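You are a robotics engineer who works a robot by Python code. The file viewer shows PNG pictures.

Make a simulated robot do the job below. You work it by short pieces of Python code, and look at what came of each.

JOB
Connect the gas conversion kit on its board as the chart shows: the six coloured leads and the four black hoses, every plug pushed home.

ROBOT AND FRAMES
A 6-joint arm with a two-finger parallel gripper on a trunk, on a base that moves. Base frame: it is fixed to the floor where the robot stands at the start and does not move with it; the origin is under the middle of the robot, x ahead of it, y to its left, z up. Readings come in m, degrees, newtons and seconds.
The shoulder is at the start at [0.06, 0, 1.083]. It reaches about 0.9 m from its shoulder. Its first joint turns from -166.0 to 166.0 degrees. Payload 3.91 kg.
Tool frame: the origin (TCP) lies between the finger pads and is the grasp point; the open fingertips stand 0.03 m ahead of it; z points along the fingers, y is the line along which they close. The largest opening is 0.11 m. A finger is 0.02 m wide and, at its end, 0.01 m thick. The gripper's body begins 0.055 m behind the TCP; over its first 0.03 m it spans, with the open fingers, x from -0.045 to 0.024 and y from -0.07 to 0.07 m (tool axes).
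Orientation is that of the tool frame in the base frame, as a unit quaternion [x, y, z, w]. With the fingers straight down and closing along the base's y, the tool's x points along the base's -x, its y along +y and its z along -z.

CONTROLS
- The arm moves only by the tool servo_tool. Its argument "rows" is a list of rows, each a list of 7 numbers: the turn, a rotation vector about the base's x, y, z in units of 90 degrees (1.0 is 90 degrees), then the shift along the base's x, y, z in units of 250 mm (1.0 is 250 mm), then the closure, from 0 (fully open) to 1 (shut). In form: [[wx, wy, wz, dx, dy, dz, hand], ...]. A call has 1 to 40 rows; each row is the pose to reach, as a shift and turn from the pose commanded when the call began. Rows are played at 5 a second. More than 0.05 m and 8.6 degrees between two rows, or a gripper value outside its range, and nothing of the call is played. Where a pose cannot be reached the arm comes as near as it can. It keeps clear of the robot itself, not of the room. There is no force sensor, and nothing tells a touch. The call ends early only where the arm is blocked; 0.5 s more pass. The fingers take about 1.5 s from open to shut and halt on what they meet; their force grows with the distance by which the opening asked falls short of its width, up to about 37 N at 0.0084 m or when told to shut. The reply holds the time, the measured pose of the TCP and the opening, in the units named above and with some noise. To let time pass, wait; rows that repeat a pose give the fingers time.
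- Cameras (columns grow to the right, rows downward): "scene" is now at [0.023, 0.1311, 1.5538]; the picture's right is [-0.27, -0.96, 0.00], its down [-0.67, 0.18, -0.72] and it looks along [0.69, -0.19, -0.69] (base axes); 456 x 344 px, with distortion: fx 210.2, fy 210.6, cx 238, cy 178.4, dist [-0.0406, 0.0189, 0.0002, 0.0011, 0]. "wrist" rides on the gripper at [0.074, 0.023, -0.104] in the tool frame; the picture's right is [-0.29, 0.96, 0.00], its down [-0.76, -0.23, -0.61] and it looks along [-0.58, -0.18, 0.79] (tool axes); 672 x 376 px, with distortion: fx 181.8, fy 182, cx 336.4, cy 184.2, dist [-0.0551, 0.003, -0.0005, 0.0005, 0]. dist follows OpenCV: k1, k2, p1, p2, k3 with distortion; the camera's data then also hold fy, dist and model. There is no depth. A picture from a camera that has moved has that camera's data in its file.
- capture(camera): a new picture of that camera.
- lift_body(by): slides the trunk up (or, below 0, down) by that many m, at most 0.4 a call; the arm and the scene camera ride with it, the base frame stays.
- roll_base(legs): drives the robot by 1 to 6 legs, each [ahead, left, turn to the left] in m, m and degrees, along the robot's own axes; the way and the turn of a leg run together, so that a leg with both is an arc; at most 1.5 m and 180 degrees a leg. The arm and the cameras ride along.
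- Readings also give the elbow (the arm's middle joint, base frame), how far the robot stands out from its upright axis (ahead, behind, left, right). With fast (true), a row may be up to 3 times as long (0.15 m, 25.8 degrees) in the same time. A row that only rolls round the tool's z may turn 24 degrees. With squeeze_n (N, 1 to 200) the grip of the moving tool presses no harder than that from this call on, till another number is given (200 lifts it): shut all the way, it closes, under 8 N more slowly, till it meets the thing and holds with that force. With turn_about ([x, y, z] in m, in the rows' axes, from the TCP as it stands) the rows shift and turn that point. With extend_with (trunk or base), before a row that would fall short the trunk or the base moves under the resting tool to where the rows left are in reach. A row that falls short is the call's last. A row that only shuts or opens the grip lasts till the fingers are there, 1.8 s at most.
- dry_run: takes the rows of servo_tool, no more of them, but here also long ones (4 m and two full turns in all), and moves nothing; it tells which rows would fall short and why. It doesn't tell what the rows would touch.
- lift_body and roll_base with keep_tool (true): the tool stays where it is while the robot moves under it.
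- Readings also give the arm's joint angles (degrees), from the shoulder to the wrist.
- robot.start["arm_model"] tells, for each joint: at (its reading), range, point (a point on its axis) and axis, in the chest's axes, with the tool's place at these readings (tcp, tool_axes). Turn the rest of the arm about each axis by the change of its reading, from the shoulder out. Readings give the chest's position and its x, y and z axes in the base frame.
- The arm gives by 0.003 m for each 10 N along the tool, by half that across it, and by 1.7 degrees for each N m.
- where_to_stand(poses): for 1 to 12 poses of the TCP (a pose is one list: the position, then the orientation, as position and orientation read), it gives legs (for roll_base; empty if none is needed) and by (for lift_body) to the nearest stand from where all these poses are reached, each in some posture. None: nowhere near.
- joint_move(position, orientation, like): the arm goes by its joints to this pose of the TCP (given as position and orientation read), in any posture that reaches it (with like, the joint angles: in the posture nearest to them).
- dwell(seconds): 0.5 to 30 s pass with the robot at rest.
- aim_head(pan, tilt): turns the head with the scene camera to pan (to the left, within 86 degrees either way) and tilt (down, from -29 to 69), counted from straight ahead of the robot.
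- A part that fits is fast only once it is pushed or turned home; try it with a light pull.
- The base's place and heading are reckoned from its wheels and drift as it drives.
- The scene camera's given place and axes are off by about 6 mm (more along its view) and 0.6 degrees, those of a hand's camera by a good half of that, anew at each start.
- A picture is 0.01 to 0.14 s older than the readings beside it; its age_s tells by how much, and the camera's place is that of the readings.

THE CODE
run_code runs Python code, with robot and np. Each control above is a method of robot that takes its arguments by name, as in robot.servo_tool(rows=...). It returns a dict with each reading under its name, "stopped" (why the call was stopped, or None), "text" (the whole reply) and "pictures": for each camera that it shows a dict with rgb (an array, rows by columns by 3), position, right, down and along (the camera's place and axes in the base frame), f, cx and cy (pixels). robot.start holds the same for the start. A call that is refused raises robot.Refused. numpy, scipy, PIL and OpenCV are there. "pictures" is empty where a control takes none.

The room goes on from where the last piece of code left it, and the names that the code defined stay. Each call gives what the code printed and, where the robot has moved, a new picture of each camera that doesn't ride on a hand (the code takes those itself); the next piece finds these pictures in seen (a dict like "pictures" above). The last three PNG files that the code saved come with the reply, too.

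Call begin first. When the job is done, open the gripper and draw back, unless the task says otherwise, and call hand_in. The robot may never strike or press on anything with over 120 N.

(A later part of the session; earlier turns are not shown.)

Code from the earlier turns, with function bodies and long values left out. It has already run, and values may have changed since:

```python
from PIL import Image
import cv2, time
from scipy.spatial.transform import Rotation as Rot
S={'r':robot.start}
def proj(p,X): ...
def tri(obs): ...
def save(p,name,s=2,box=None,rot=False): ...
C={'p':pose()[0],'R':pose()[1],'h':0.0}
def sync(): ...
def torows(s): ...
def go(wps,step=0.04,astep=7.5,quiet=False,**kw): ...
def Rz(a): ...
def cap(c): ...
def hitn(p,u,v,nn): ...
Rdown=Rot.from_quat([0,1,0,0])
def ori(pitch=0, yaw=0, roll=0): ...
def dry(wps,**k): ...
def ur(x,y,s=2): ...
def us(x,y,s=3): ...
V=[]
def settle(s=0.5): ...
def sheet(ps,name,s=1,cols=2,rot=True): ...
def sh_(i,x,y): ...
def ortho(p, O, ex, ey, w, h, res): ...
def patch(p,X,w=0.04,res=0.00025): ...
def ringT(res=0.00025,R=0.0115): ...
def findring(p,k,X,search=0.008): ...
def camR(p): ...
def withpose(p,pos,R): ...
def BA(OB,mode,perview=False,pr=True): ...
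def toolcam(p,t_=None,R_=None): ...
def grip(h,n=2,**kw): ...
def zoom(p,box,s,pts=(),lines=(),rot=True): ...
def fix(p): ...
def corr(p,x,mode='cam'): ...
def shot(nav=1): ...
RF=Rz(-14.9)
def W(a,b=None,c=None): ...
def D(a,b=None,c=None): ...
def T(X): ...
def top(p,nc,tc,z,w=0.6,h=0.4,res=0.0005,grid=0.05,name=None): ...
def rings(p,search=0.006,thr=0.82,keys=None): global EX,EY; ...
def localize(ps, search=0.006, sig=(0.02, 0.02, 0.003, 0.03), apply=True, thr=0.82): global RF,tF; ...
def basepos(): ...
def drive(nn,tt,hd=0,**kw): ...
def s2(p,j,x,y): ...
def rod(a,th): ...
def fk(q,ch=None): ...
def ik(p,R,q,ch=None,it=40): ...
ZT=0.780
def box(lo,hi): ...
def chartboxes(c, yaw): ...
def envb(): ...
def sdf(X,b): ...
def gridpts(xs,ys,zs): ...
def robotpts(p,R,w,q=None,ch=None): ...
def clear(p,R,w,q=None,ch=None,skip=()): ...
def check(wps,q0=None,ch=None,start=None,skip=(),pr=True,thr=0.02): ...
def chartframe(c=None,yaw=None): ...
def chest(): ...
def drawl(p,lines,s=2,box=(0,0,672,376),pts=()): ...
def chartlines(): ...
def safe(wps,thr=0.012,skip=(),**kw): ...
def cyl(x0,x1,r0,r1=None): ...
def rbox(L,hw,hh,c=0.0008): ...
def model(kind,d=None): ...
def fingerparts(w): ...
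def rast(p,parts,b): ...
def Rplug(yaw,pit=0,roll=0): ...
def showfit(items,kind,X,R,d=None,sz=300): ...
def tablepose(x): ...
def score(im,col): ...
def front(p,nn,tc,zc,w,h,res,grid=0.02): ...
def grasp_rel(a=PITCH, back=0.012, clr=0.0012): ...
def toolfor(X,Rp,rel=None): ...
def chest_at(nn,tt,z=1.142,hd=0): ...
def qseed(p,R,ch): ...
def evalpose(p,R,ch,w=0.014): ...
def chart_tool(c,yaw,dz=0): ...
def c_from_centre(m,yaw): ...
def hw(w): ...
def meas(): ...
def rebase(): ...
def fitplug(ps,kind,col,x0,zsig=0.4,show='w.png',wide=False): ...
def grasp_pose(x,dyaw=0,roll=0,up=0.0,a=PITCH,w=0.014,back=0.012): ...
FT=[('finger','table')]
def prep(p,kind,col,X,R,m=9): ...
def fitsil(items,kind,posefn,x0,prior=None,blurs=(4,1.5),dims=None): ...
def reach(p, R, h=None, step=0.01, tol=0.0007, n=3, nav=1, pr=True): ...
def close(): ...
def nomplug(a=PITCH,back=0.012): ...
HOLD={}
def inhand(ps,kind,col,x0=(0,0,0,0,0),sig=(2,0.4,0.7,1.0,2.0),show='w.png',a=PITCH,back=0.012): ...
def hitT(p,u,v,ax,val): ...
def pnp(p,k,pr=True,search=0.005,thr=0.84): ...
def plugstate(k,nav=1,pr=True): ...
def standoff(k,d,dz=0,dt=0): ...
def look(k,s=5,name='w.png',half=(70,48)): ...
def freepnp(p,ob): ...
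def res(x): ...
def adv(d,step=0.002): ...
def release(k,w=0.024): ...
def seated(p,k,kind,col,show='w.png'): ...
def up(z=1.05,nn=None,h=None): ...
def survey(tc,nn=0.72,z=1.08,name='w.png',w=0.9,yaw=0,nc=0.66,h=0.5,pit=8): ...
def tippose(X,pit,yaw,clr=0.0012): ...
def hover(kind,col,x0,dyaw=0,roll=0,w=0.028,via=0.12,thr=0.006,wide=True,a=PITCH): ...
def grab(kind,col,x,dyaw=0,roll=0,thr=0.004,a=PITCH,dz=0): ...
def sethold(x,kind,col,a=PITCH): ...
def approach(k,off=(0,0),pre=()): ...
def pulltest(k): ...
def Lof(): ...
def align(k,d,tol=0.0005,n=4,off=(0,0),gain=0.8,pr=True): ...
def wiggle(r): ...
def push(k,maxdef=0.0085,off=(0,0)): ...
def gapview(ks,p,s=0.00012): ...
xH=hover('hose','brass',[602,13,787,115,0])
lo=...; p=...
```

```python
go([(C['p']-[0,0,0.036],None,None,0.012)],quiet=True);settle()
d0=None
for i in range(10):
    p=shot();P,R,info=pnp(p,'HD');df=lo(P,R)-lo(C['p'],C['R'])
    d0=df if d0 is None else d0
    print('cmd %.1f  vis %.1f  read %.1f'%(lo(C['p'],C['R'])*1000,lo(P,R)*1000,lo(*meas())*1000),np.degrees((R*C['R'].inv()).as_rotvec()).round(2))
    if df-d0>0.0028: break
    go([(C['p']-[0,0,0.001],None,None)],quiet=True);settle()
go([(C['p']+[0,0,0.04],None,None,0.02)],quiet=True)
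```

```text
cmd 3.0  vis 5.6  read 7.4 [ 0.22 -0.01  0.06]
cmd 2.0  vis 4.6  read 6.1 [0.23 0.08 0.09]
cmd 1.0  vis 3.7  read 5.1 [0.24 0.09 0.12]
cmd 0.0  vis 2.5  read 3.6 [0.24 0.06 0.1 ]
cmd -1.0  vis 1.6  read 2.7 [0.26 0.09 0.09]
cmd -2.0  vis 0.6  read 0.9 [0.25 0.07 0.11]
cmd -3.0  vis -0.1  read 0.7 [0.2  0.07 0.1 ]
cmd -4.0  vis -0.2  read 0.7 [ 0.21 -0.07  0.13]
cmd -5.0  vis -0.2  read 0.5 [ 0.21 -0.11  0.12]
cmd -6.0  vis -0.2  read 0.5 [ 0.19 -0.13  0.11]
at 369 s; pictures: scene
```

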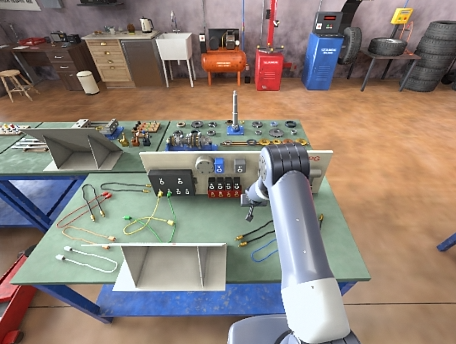

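```python
PITCH=26.0;BACK=0.0115
def grasp_rel(a=None,back=None,clr=0.0):
    a=PITCH if a is None else a;back=BACK if back is None else back
    Rt=Rot.from_euler('y',-a,degrees=True)*Rdown
    tip=np.array([-back,0,-0.007+clr+0.01*np.sin(np.radians(a))])
    return tip-Rt.apply([0,0,0.03]),Rt
def nomplug(a=None,back=None):
    pt,Rt=grasp_rel();return Rt.inv().apply(-pt),Rt.inv()
def grasp_pose(x,dyaw=0,roll=0,up=0.0,a=None,w=0.024):
    back=BACK;lift=abs(np.sin(np.radians(roll)))*(w/2+0.005)
    X=W(x[:3]*1e-3+[0,0,lift]);Rp=RF*Rplug(x[3]+dyaw,0,roll)
    X=X+(RF*Rplug(x[3])).apply([-back,0,0])-Rp.apply([-back,0,0])
    p,R=toolfor(X,Rp,grasp_rel());return p+[0,0,up],R
def imshift(p0,p1):
    # shift of the bench region below the fingers between two pictures, px
    f=lambda p:cv2.GaussianBlur(p['rgb'][20:150,250:420].astype(np.float32).mean(2),(0,0),1.0)
    a,b=f(p0),f(p1);m=1-cv2.resize(cv2.dilate(rast(toolcam(p0),fingerparts(p0['w']),(250,20,420,150)),np.ones((19,19))),(170,130))
    b=b*(a*m).sum()/(b*m).sum()
    M=np.eye(2,3,dtype=np.float32)
    try: _,M=cv2.findTransformECC(a,b,M,cv2.MOTION_TRANSLATION,(3,50,1e-5),(m>0.9).astype(np.uint8),1)
    except Exception: return np.array([np.nan,np.nan])
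    return M[:,2]
def touchdown(maxsteps=9):
    p0=V[-1];log=[];st=0
    for i in range(maxsteps):
        go([(C['p']-[0,0,0.001],None,None)],quiet=True);settle();p1=shot();s=imshift(p0,p1);p0=p1
        h=T(meas()[0]+meas()[1].apply([0.01,0,0.03]))[2]-ZT
        log.append('%.1f:(%.2f,%.2f)'%(h*1000,*s))
        st=st+1 if (np.linalg.norm(s)<0.3 and h<0.0035) else 0
        if st>=2: break
    print('touch',*log);go([(C['p']+[0,0,0.001],None,None)],quiet=True);settle()
    return st>=2
def grab(kind,col,x,dyaw=0,roll=0,thr=0.004,doclose=True):
    gp,gR=grasp_pose(x,dyaw,roll)
    c=check([(gp,gR,None)],skip=FT,pr=False)
    if min(c['mn'].values())<thr or c['bad']>0.001: print('unsafe',c['low']);raise RuntimeError
    reach(gp+[0,0,0.010],gR,n=1);reach(gp+[0,0,0.003],gR,step=0.004,n=1)
    touchdown();pa=shot(3)
    xo=inhand([pa],kind,col,x0=(0,0,0,-dyaw,0),sig=(10,10,0.1,15,0.5),show='h0.png')
    if abs(xo[0]-0.3)>1.6 or abs(xo[1])>2.5:
        Rp=C['R']*nomplug()[1];d=Rp.apply([(xo[0]-0.3)*1e-3,xo[1]*1e-3,0])*[1,1,0];c0=C['p'].copy()
        go([(c0+[0,0,0.005],None,None),(c0+d+[0,0,0.005],None,None),(c0+d+[0,0,0.002],None,None),(c0+d,None,None)],quiet=True);settle();pa=shot(3)
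        xo=inhand([pa],kind,col,x0=(0,0,0,xo[3],0),sig=(10,10,0.1,15,0.5),show='h0.png')
    if not doclose: return
    close();pb=shot(3);HOLD['pic']=pb
    xc=inhand([pb],kind,col,x0=(xo[0],-0.1,0,0.15,0),sig=(1.5,0.1,0.1,0.2,0.5),show='h.png')
    sethold(((xo[0]+xc[0])/2,-0.1,0,0.15,0),kind,col)
    go([(C['p']+[0,0,0.03],None,1.0,0.005)],quiet=True);settle();pc=shot(2);print('lifted, width',S['r']['width'])
    z=np.hstack([np.array(Image.open('h0.png'))[:450],np.array(Image.open('h.png'))[:450],np.array(zoom(pc,(290,100,390,190),5))])
    Image.fromarray(z).save('w.png')
safe([(W(0.68,-0.06,0.93),ori(26,20),0.7)],quiet=True)
xH=hover('hose','brass',[602,13,787,115,0],w=0.023)
```

```text
loc: 7 rings d mm [0.6 2.3 1.2] yaw -0.00 rms 0.04
plug [601.2  12.  787.  114.8  -0.1] cost 4.6
plug [601.2  11.9 787.  114.9  -0.1] cost 4.6
at 374 s; pictures: scene, w.png
```

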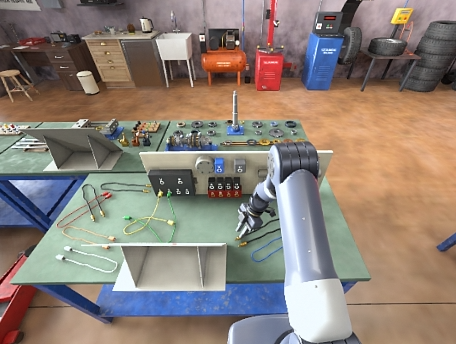

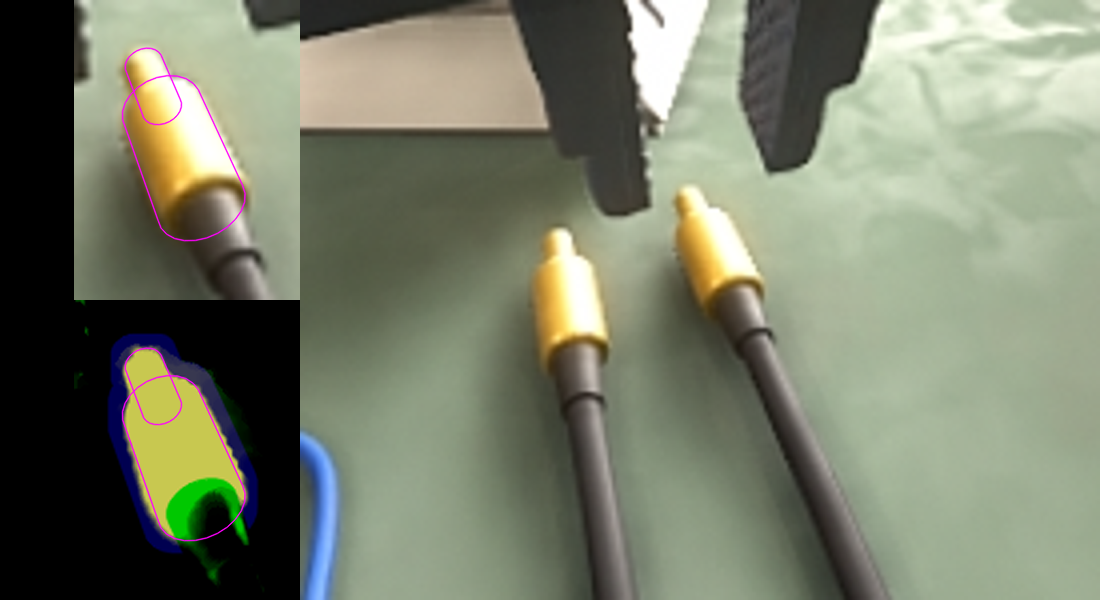

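```python
grab('hose','brass',xH)
```

```text
reach err [ 0.5 -0.3 -1.9] [0.4 0.1 0. ]
 reach err [ 0.9 -0.4  1.3] [-0.4 -0.2 -0. ]
touch 3.5:(0.17,0.47) 1.8:(1.10,1.41) 0.7:(-0.24,1.40) 0.4:(0.22,0.33) 0.4:(-0.00,0.06) 0.4:(-0.02,-0.10)
inhand [ 0.63  1.71  0.01 -1.69 -0.05] cost 6.9
width 0.0121
inhand [ 0.73 -0.16  0.02  0.19 -0.07] cost 9.0
lifted, width 0.0121
at 388 s; pictures: scene, h0.png, h.png, w.png
```

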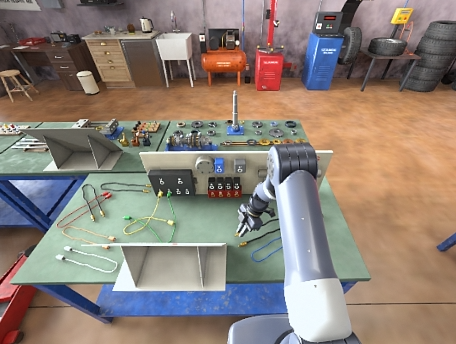

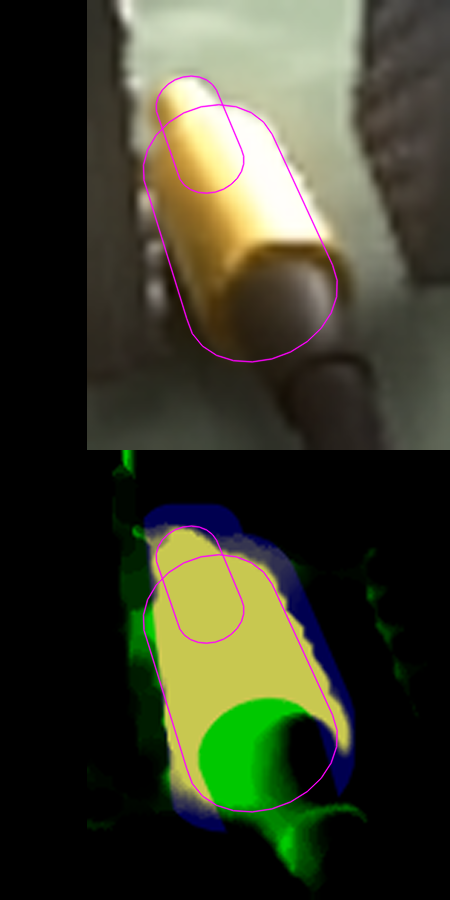

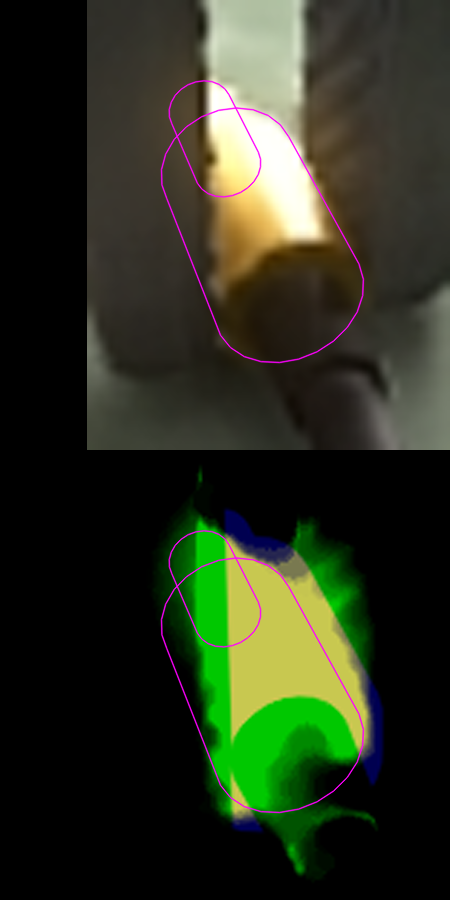

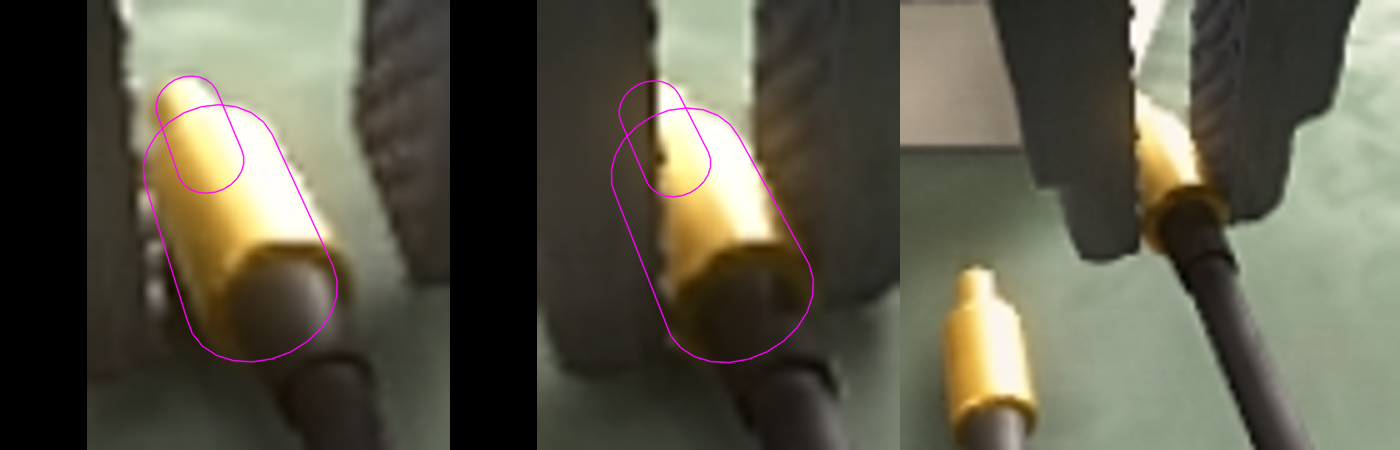

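```python
pc=V[-1]
go([(C['p']+[0,0,0.05],None,1.0,0.008)]);settle();pd=shot(2)
def cmp(ps,name='w.png'):
    ims=[]
    for q in ps:
        h=[(np.vstack([u,u[:1]]),(255,0,255)) for u in [cv2.convexHull(proj(toolcam(q),HOLD['X']+HOLD['R'].apply(a)).astype(np.float32))[:,0] for a in model(HOLD['kind'])[0]]]
        ims.append(np.array(zoom(q,(312,120,357,180),9,lines=h)))
    Image.fromarray(np.hstack(ims)).save(name)
cmp([HOLD['pic'],pc,pd])
```

```text
t=389 p [ 0.5779 -0.18    0.8897] err mm [ 0.4 -0.5  0.4] deg [-0.3  0.1 -0.1] w 0.0121 J [-6.2, 60.2, 0.0, 78.8, 30.4, 54.2, -130.2]
at 390 s; pictures: scene, w.png
```

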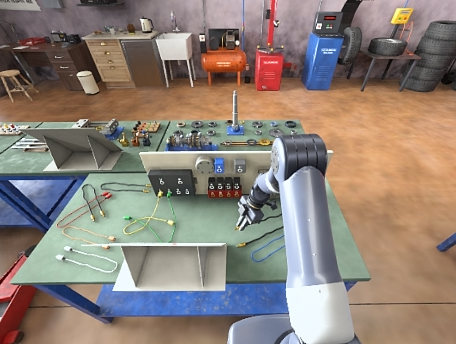

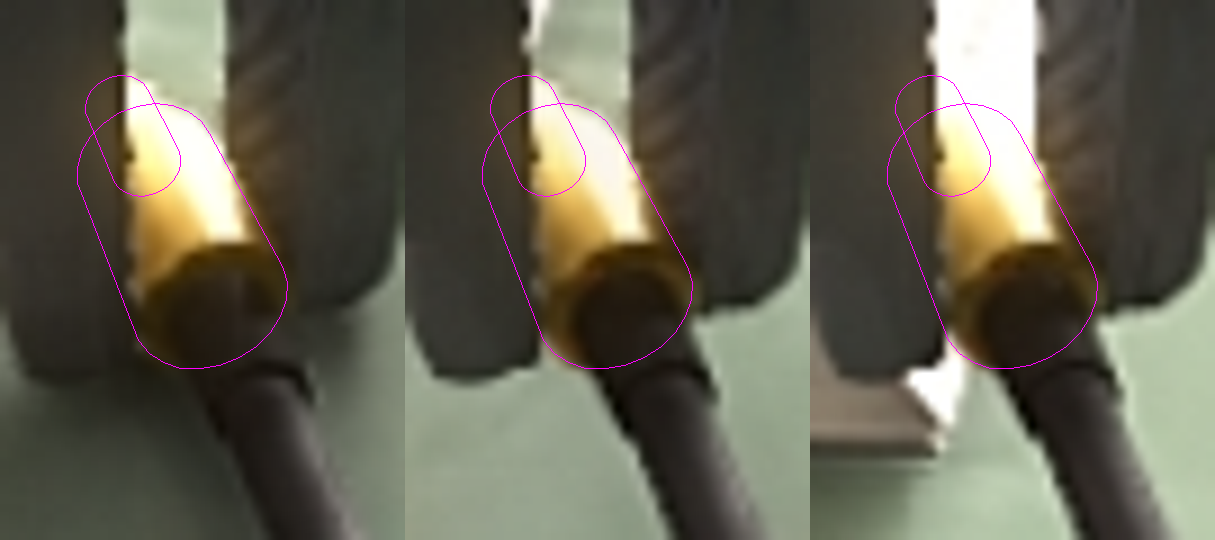

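```python
safe([(W(0.66,-0.06,0.93),ori(26,70),1.0),(W(0.72,-0.17,0.93),ori(26,10),1.0)],thr=0.0,step=0.02,astep=5);settle();p=shot(2)
if S['r']['width']>0.01:
    approach('M2');cmp([HOLD['pic'],p,shot(2)],'h.png');look('M2',name='w2.png')
save(cap('scene'),'s.png',4,(140,150,400,290))
```

```text
t=395 p [ 0.6411 -0.363   0.9301] err mm [ 2.1 -0.6  0.2] deg [0.1 0.3 0.3] w 0.0121 J [4.9, 53.7, 0.0, 83.1, 20.2, 19.5, -33.3]
loc: 7 rings d mm [-0.5 -1.6  0. ] yaw -0.04 rms 0.10
face n -38.7 | tip t 0.96 z 1.24 | yaw 0.1 pitch -0.3  [HB HC HD RC M1 M3 M4] shift [ 0. -0.  0.] sd [0.3 0.2 0.2] rms 0.2
face n -24.5 | tip t -0.24 z -0.46 | yaw 0.1 pitch -0.3  [HC HD M1 M3 M4] shift [-0.7 -0.2  0. ] sd [0.3 0.3 0.2] rms 0.2
face n -24.5 | tip t -0.25 z -0.41 | yaw 0.1 pitch -0.3  [HC HD RD M1 M3 M4] shift [-0.8 -0.2  0.1] sd [0.3 0.3 0.2] rms 0.3
face n -14.4 | tip t 0.47 z -0.35 | yaw 0.1 pitch -0.3  [HC HD RD M1 M3 M4] shift [-0.9  0.  -0.4] sd [0.3 0.3 0.2] rms 0.3
face n -15.5 | tip t 0.73 z -0.25 | yaw 0.1 pitch -0.3  [HC HD RD M1 M3 M4] shift [-0.2  0.9 -0.7] sd [0.3 0.3 0.2] rms 0.3
face n -14.6 | tip t 0.04 z -0.17 | yaw 0.1 pitch -0.3  [HC HD RD M1 M3 M4] shift [-1.  -0.2 -0.8] sd [0.3 0.3 0.2] rms 0.3
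at 404 s; pictures: scene, h.png, w2.png, s.png
```

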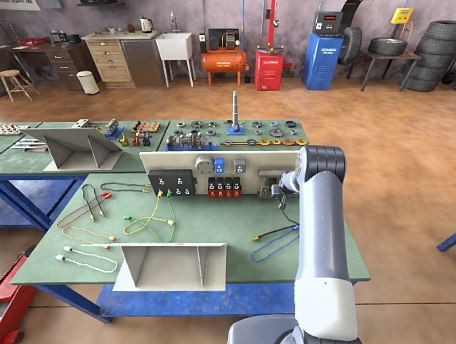

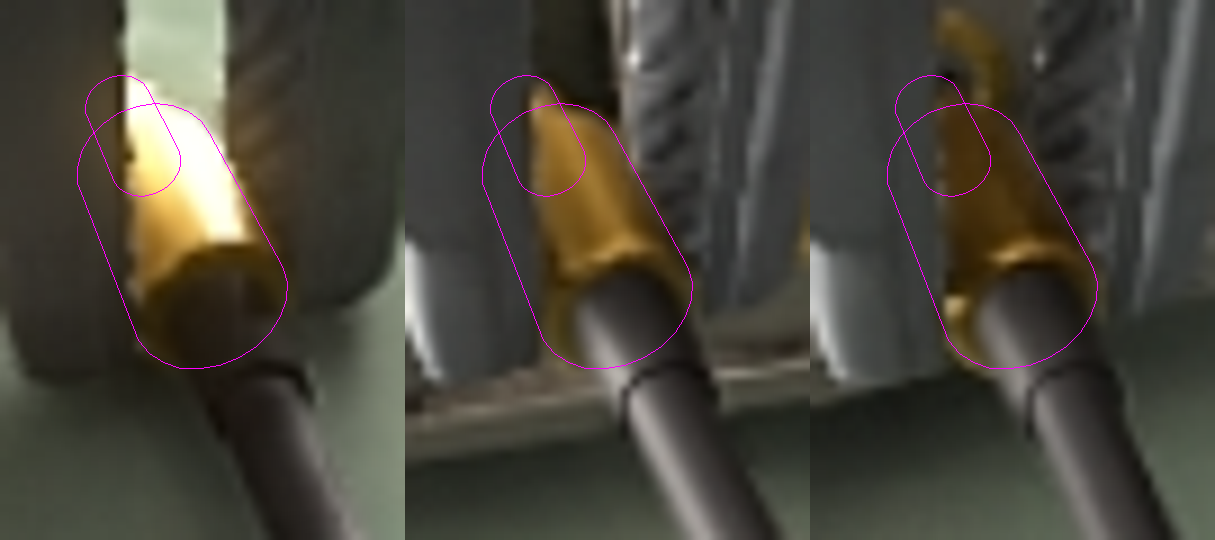

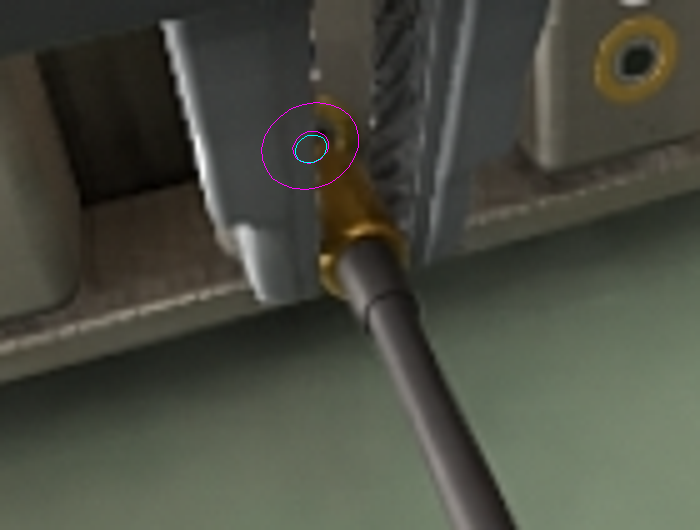

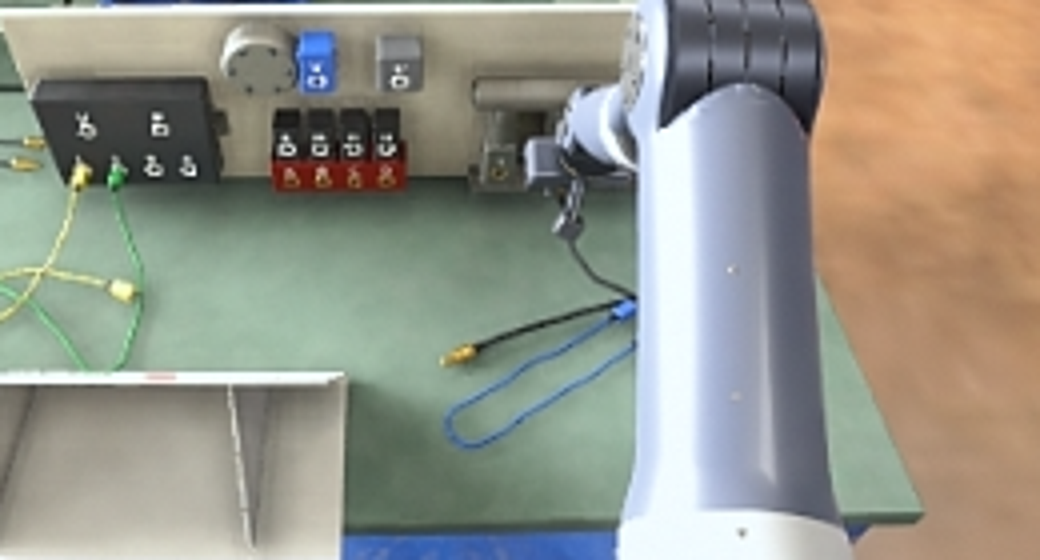

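```python
p0=V[-1];ok=push('M2');print(ok);cmp([p0,shot(2)],'h.png')
```

```text
push face(defl|t,z): -9.5(0.3|-0.2,-0.4) -8.4(1.7|-0.2,-0.5) -5.4(1.7|-0.2,-0.6) -4.1(3.4|-0.2,-0.5) -3.0(5.3|-0.2,-0.6) 1.0(4.3|-0.2,-0.6) 1.0(6.1|-0.2,-0.7) 1.0(7.9|-0.2,-0.6)
unloaded face n 1.0
True
at 415 s; pictures: scene, w.png, h.png
```

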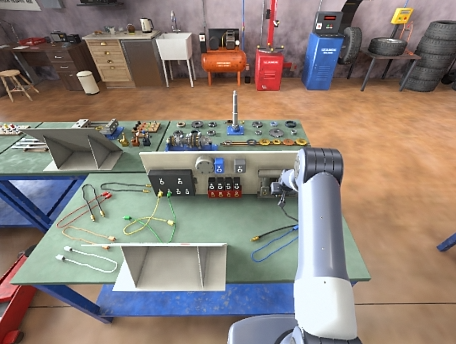

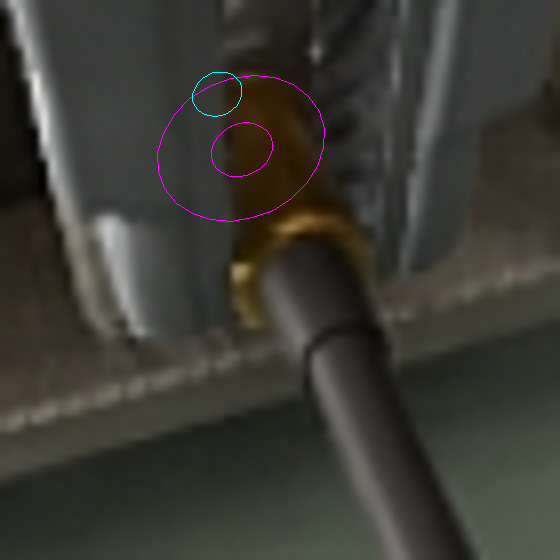

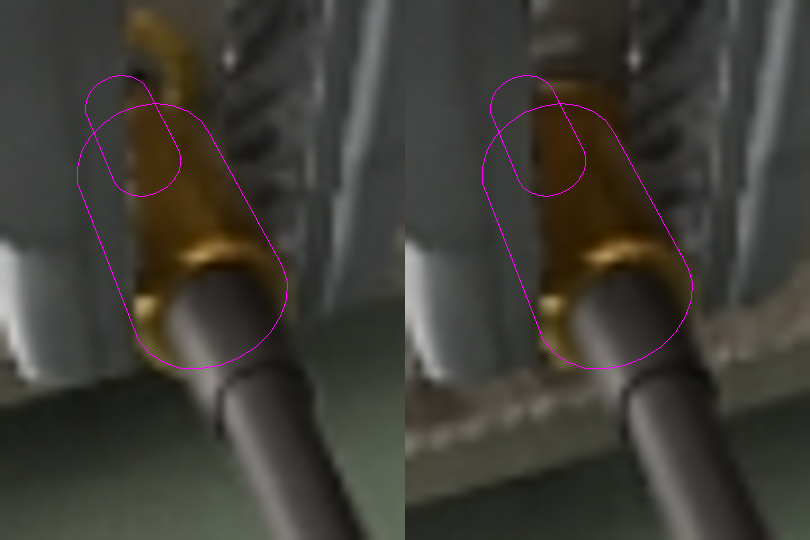

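```python
pulltest('M2');release('M2');up(0.98,0.72)
p=survey(-0.14,nn=0.60,z=1.02,w=0.8,nc=0.64,h=0.42)
```

```text
after light pull: face n 1.0
loc: 7 rings d mm [-0.5 -0.4 -0.3] yaw 0.05 rms 0.03
at 423 s; pictures: scene, w.png
```

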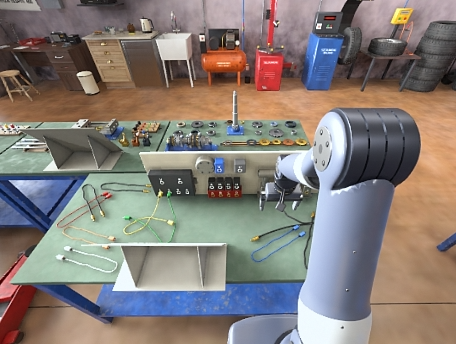

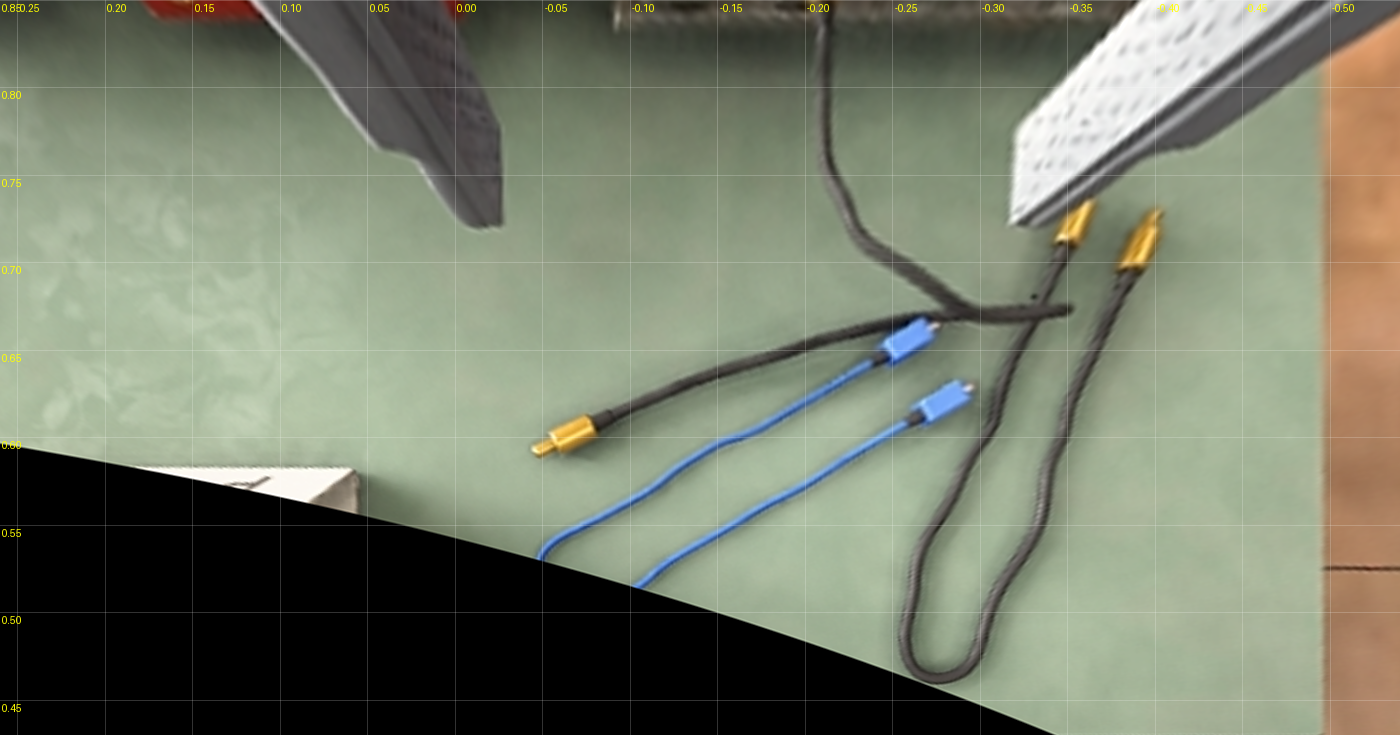

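```python
def pick(kind,col,x0,dyaw=0,roll=0,w=0.026,pre=(),**kw):
    if pre: safe(list(pre),quiet=True)
    x=hover(kind,col,x0,dyaw,roll,w=w,**kw);Image.open('w.png').save('w2.png')
    if np.linalg.norm(x[:2]-np.array(x0[:2]))>12 or abs(x[3]-x0[3])>18: print('fit far from guess');return x
    grab(kind,col,x,dyaw,roll);return x
x=pick('hose','brass',[596,-55,787,115,0])
```

```text
loc: 8 rings d mm [1.1 1.8 0.7] yaw -0.02 rms 0.07
plug [596.1 -58.6 787.  115.   -0.1] cost 2.9
plug [596.1 -58.6 787.  115.   -0.1] cost 2.8
 reach err [-1.8 -0.8  1.1] [ 0.2 -0.   0.1]
 reach err [ 2.  -0.1 -0.1] [ 0.2 -0.   0.1]
touch 1.7:(-0.29,1.82) 0.6:(0.30,1.26) -0.7:(0.34,0.87) -0.9:(-0.37,0.69) -1.0:(-0.05,0.18) -1.0:(0.03,0.05)
inhand [ 1.16  0.46  0.   -3.02 -0.04] cost 6.4
width 0.0119
inhand [ 1.46 -0.15  0.02  0.18 -0.08] cost 7.8
lifted, width 0.0119
at 442 s; pictures: scene, h0.png, h.png, w.png
```

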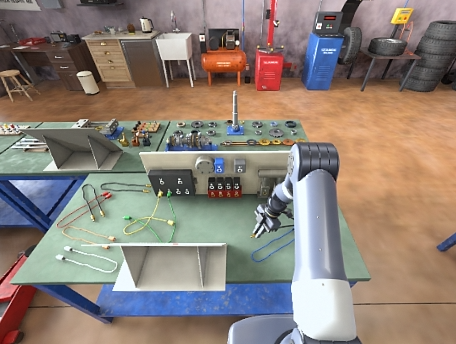

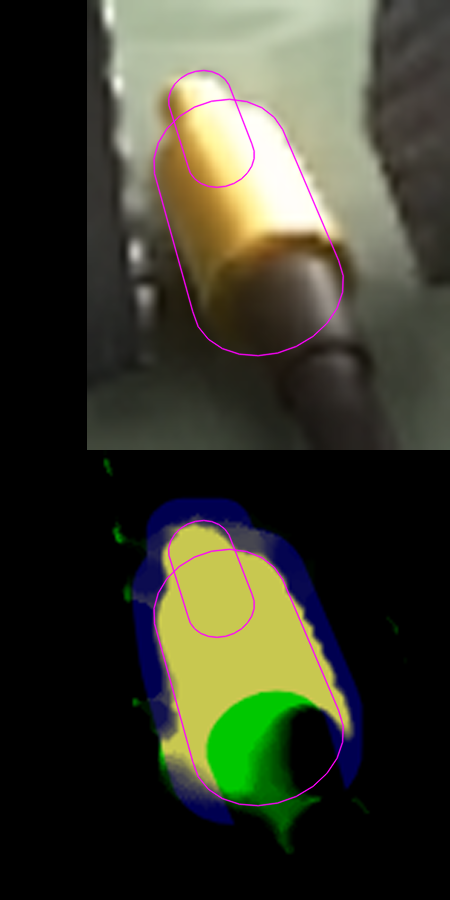

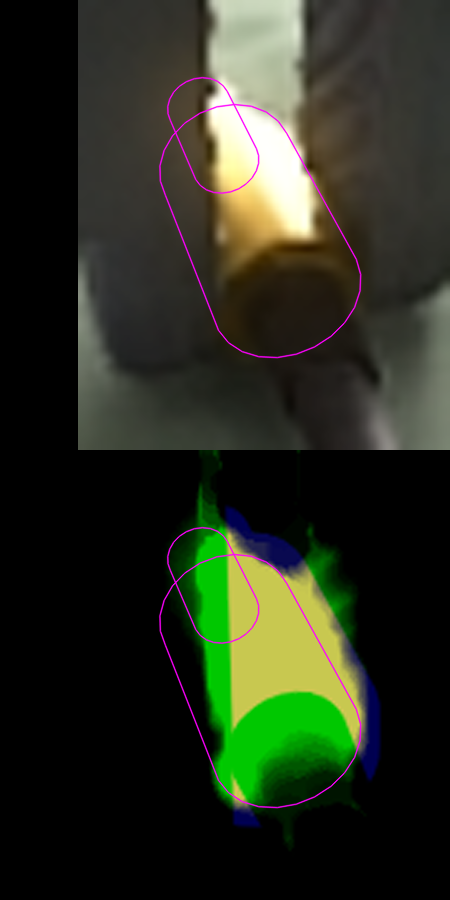

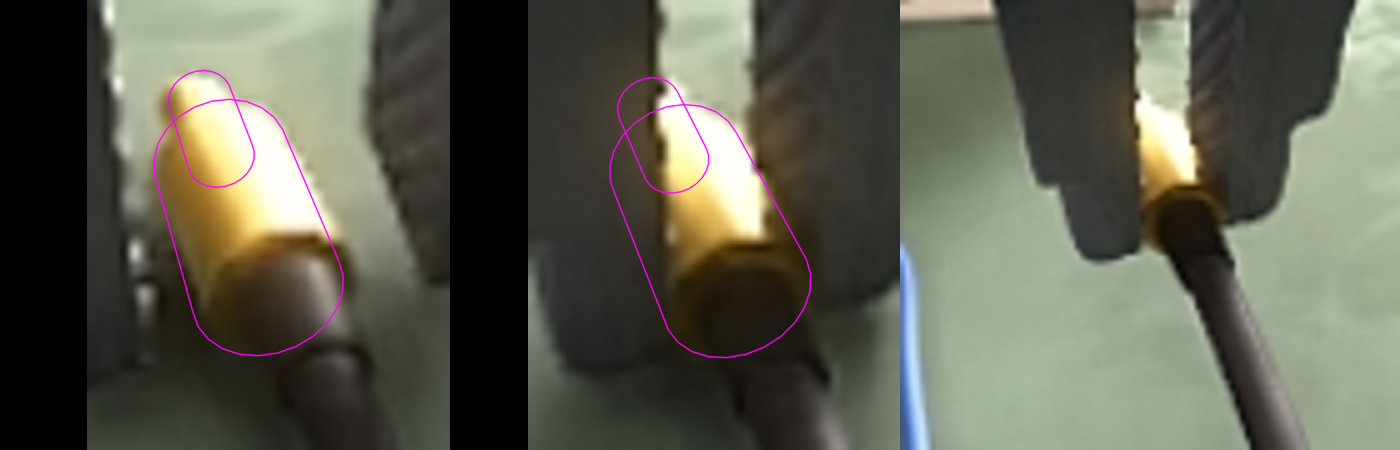

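```python
def insert(k,pre=(),off=None):
    off=off or ((-0.0002,-0.0004) if HOLD['kind']=='hose' else (-0.0002,0.0))
    if pre: safe(list(pre),thr=0.0,step=0.02,astep=5,quiet=True);settle()
    if S['r']['width']<0.01: print('LOST');return False
    approach(k,off=off);p0=shot(2);cmp([HOLD['pic'],p0],'h.png')
    ok=push(k,off=off);p1=shot(2);cmp([HOLD['pic'],p0,p1],'h.png');print('ok',ok,'width',S['r']['width'])
    return ok
ok=insert('HD',pre=[(W(0.63,-0.03,0.90),ori(26,80),1.0),(W(0.70,0.01,0.90),ori(26,10),1.0)])
```

```text
loc: 6 rings d mm [-0.8 -1.4 -0.5] yaw -0.02 rms 0.12
face n -39.0 | tip t 0.60 z 0.07 | yaw 0.2 pitch 0.1  [HA HB HC M1 M3 C4] shift [0. 0. 0.] sd [0.3 0.2 0.2] rms 0.3
face n -24.0 | tip t 0.25 z -0.63 | yaw 0.2 pitch 0.1  [HA HB HC M1 M3 C4] shift [-0.6  0.3 -0.2] sd [0.2 0.2 0.2] rms 0.2
face n -24.0 | tip t 0.25 z -0.63 | yaw 0.2 pitch 0.1  [HA HB HC M1 M3 C4] shift [-0.6  0.3 -0.2] sd [0.2 0.2 0.2] rms 0.2
face n -15.3 | tip t -0.63 z -0.77 | yaw 0.2 pitch 0.0  [HA HB HC M1 M3 C4] shift [0.4 0.2 0.2] sd [0.2 0.2 0.2] rms 0.2
face n -15.4 | tip t 0.15 z -0.86 | yaw 0.2 pitch 0.1  [HA HB HC RA M1 M3 C4] shift [ 0.  0. -1.] sd [0.2 0.2 0.2] rms 0.2
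face n -14.5 | tip t -0.13 z -0.96 | yaw 0.2 pitch 0.0  [HA HB HC M1 M3 C4] shift [ 0.1 -0.2 -0.6] sd [0.2 0.2 0.2] rms 0.1
push face(defl|t,z): -9.5(0.3|0.1,0.0) -8.1(1.4|-0.0,0.0) -5.6(1.9|0.1,0.0) -4.4(3.7|0.0,0.0) -1.7(4.0|0.0,-0.0) 0.3(3.8|-0.0,-0.0) 0.4(5.5|0.0,-0.1) 0.4(7.3|0.1,-0.1)
unloaded face n 0.4
ok True width 0.0119
at 468 s; pictures: scene, w.png, h.png
```

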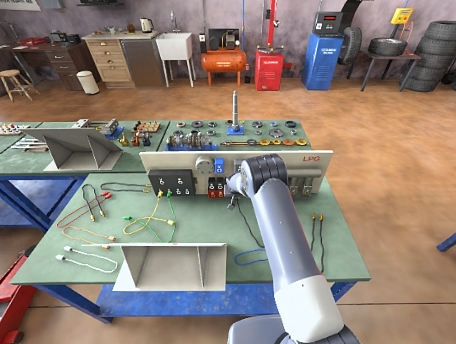

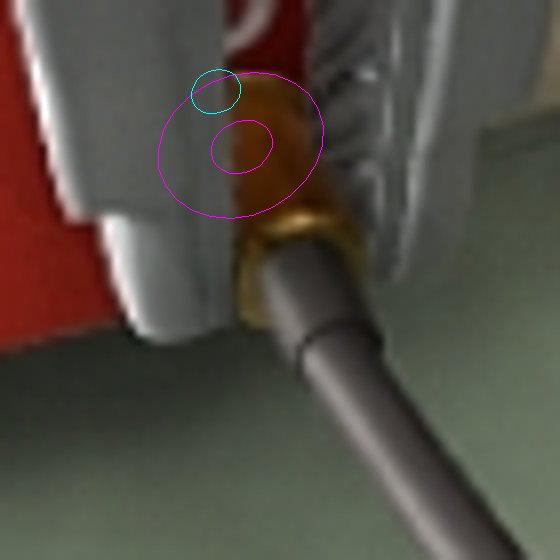

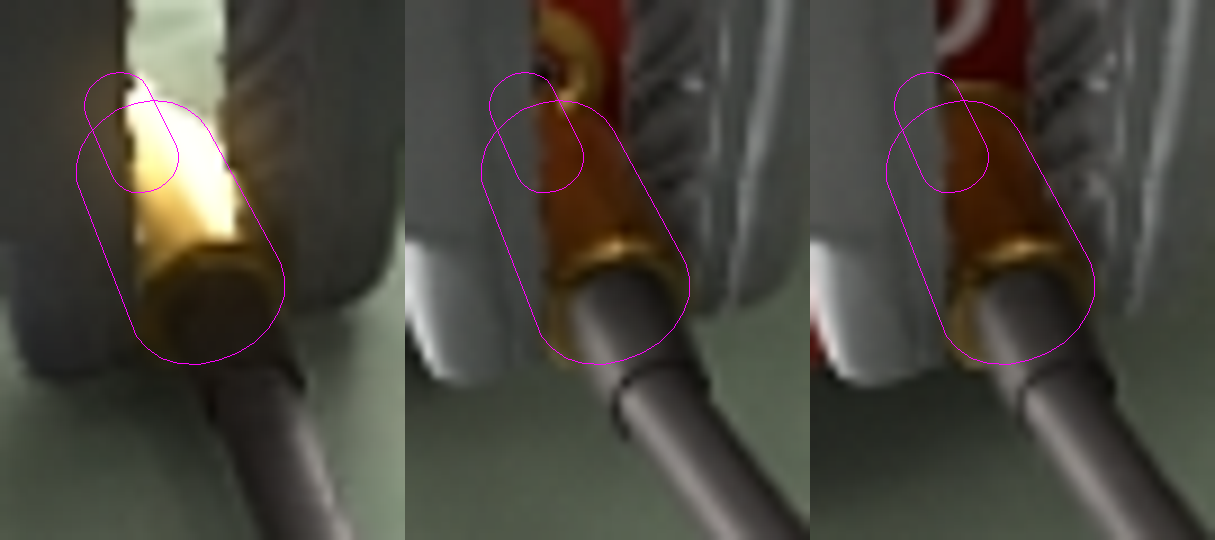

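```python
pulltest('HD');release('HD');up(0.98,0.72)
p=survey(-0.2,nn=0.58,z=1.04,w=0.8,nc=0.64,h=0.44)
```

```text
after light pull: face n 0.4
loc: 8 rings d mm [ 0.  -1.6  0.1] yaw 0.10 rms 0.06
at 477 s; pictures: scene, w.png
```

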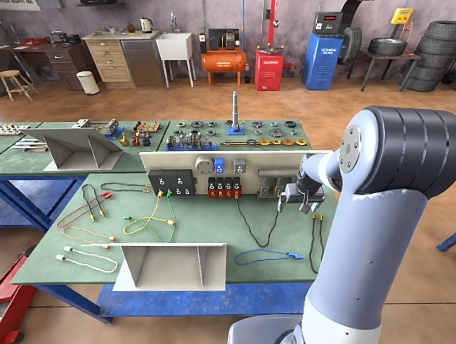

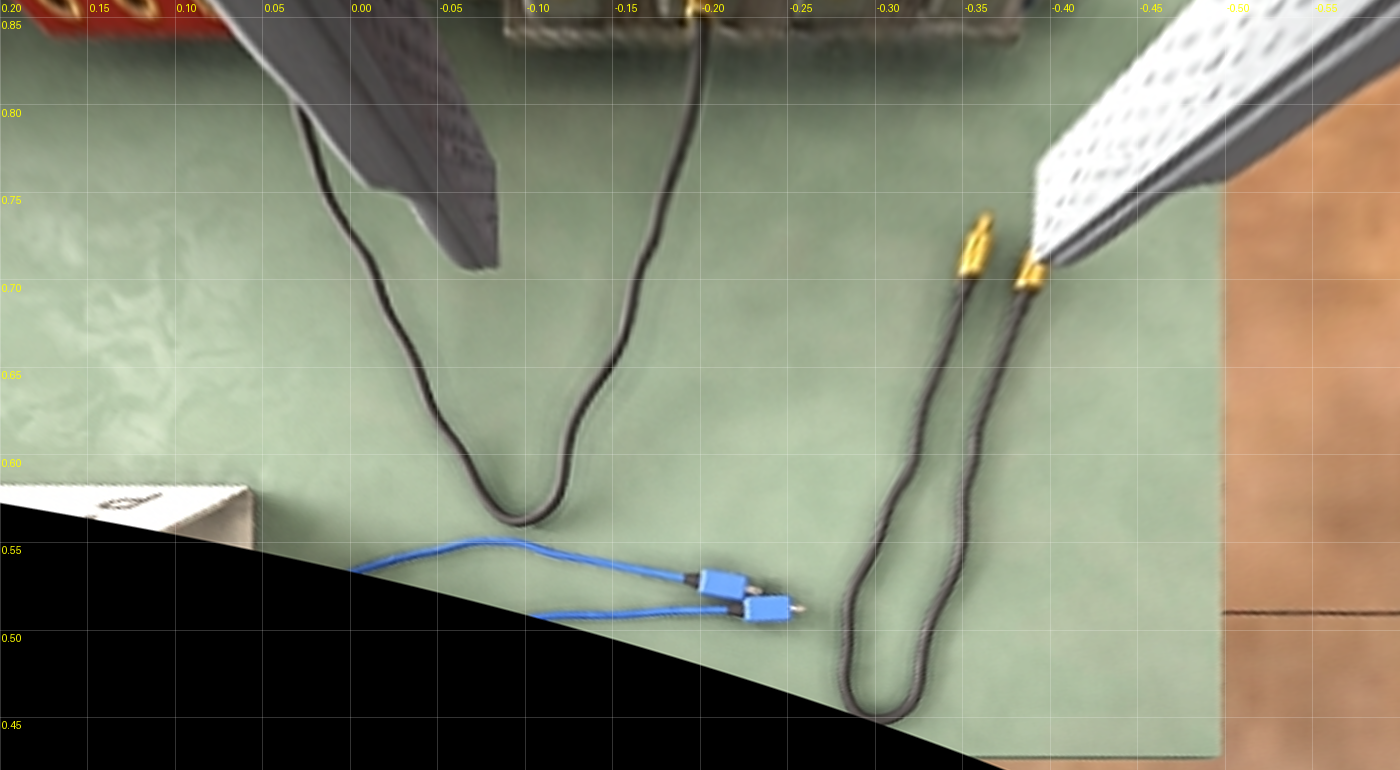

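```python
x=pick('hose','brass',[726,-360,787,-16,0],w=0.023)
```

```text
too few rings 1
plug [ 723.5 -357.1  787.   -16.    -0.1] cost 2.9
plug [ 723.5 -357.1  787.   -16.    -0.1] cost 2.9
 reach err [-0.3  0.3  0.7] [-0.1 -0.1  0. ]
 reach err [ 0.2  0.7 -0.2] [-0.1 -0.1  0.1]
touch 3.1:(0.38,1.15) 1.0:(0.59,2.74) -0.7:(-0.73,0.47) -0.8:(0.11,0.12) -0.8:(-0.10,0.08)
inhand [ 0.1  -0.12 -0.   -0.46 -0.06] cost 3.7
width 0.0122
inhand [ 0.67 -0.1   0.    0.14 -0.03] cost 2.3
lifted, width 0.0122
at 494 s; pictures: scene, h0.png, h.png, w.png
```

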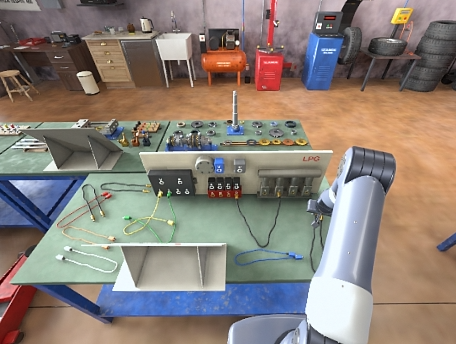

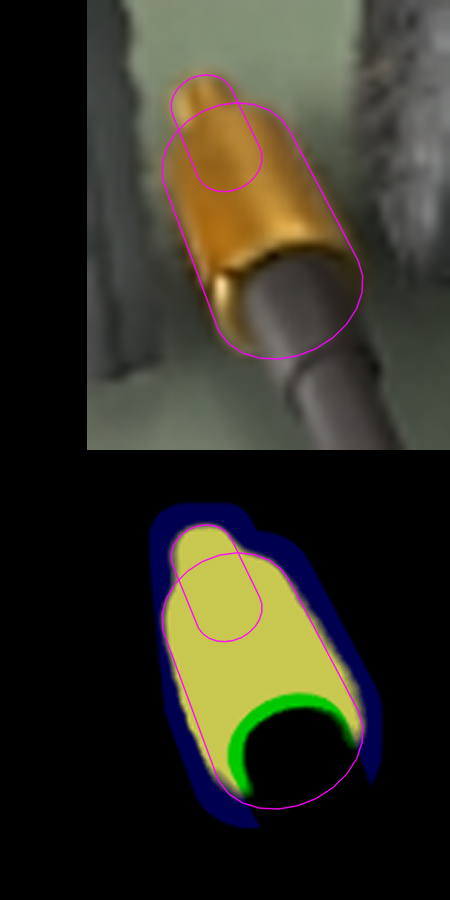

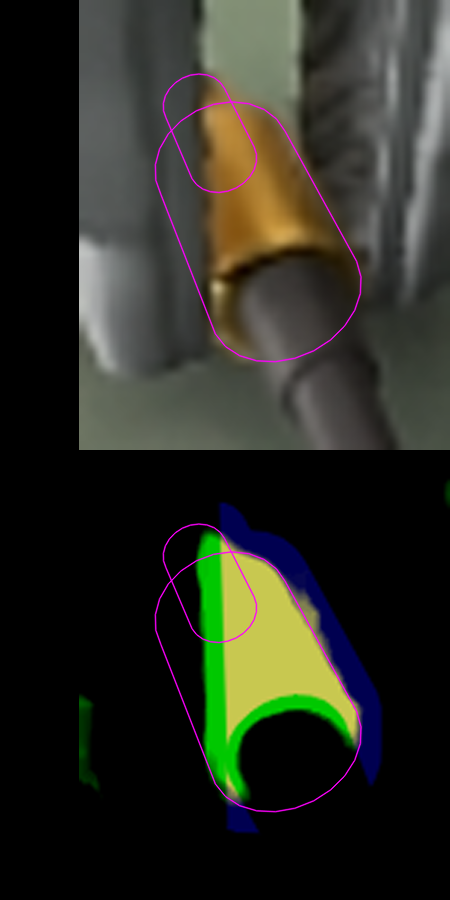

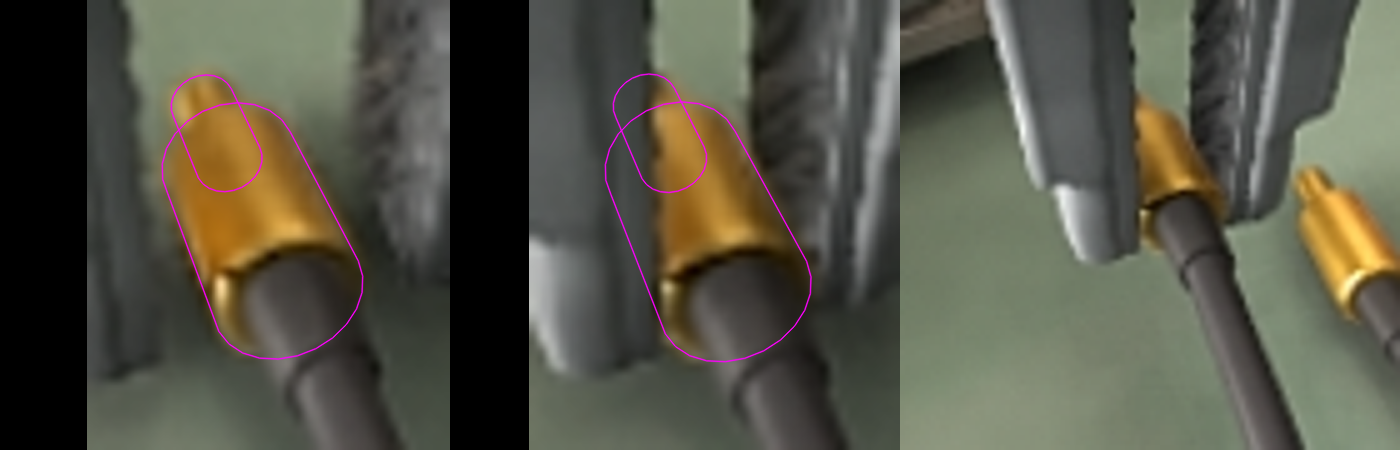

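```python
ok=insert('HC',pre=[(W(0.70,-0.34,1.0),ori(26,0),1.0),(W(0.70,-0.28,1.15),ori(26,0),1.0),(W(0.72,-0.10,1.10),ori(26,10),1.0),(W(0.73,0.045,0.93),ori(26,10),1.0)])
```

```text
loc: 6 rings d mm [-0.3  0.9  0.1] yaw -0.10 rms 0.17
face n -39.2 | tip t -1.15 z 0.22 | yaw -0.0 pitch -0.0  [HA HB M4 C4 C3] shift [-0.1 -0.1 -0.1] sd [0.3 0.2 0.2] rms 0.2
face n -24.5 | tip t -1.81 z -0.52 | yaw -0.0 pitch 0.0  [HA HB M1 M3 C4 C3] shift [ 0.7 -0.2 -0. ] sd [0.2 0.2 0.2] rms 0.1
face n -24.5 | tip t -1.82 z -0.52 | yaw -0.0 pitch 0.0  [HA HB M1 M3 C4 C3] shift [ 0.7 -0.2 -0. ] sd [0.2 0.2 0.2] rms 0.1
face n -15.2 | tip t 0.16 z -0.34 | yaw 0.0 pitch 0.1  [HA HB M1 M3 C4] shift [-0.2 -0.2  0.3] sd [0.2 0.2 0.2] rms 0.2
push face(defl|t,z): -10.2(1.0|0.0,-0.7) -8.8(2.1|-0.0,-0.7) -6.0(2.3|0.0,-0.7) -5.0(4.3|-0.0,-0.7) -1.8(4.1|-0.1,-0.8) -0.2(4.3|-0.0,-0.8) -0.2(6.1|0.0,-0.8) -0.2(7.9|-0.0,-0.8)
unloaded face n -0.2
ok True width 0.0122
at 520 s; pictures: scene, w.png, h.png
```

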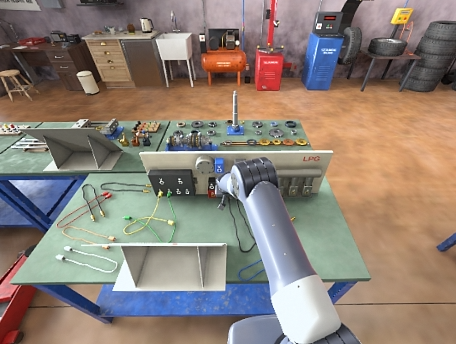

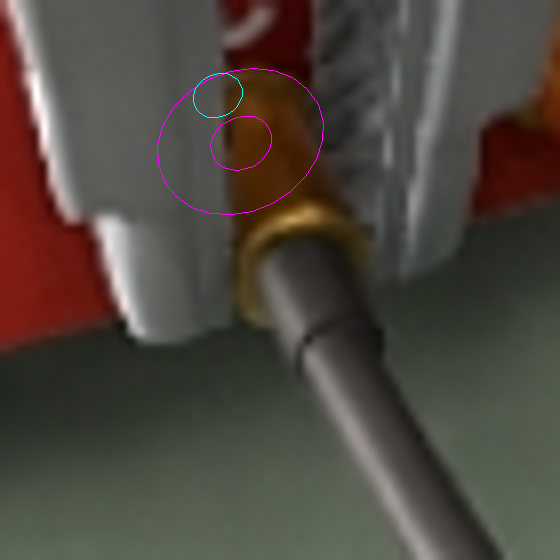

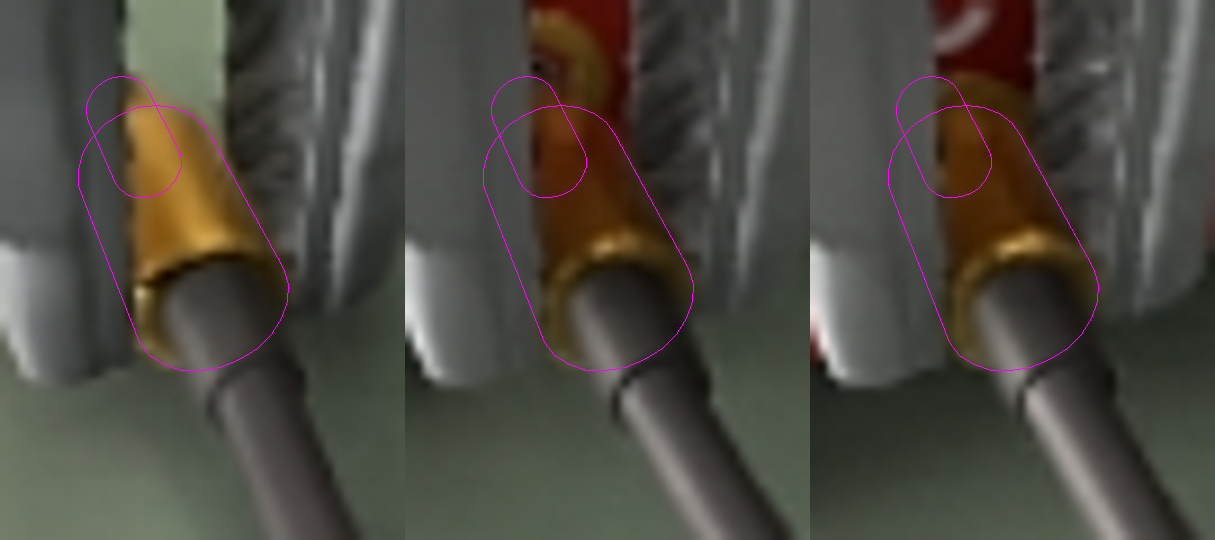

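```python
pulltest('HC');release('HC',0.022);up(0.98,0.72)
p=survey(-0.2,nn=0.58,z=1.04,w=0.8,nc=0.64,h=0.44)
```

```text
after light pull: face n -0.2
loc: 6 rings d mm [-0.9 -0.1  0.1] yaw -0.03 rms 0.06
at 529 s; pictures: scene, w.png
```

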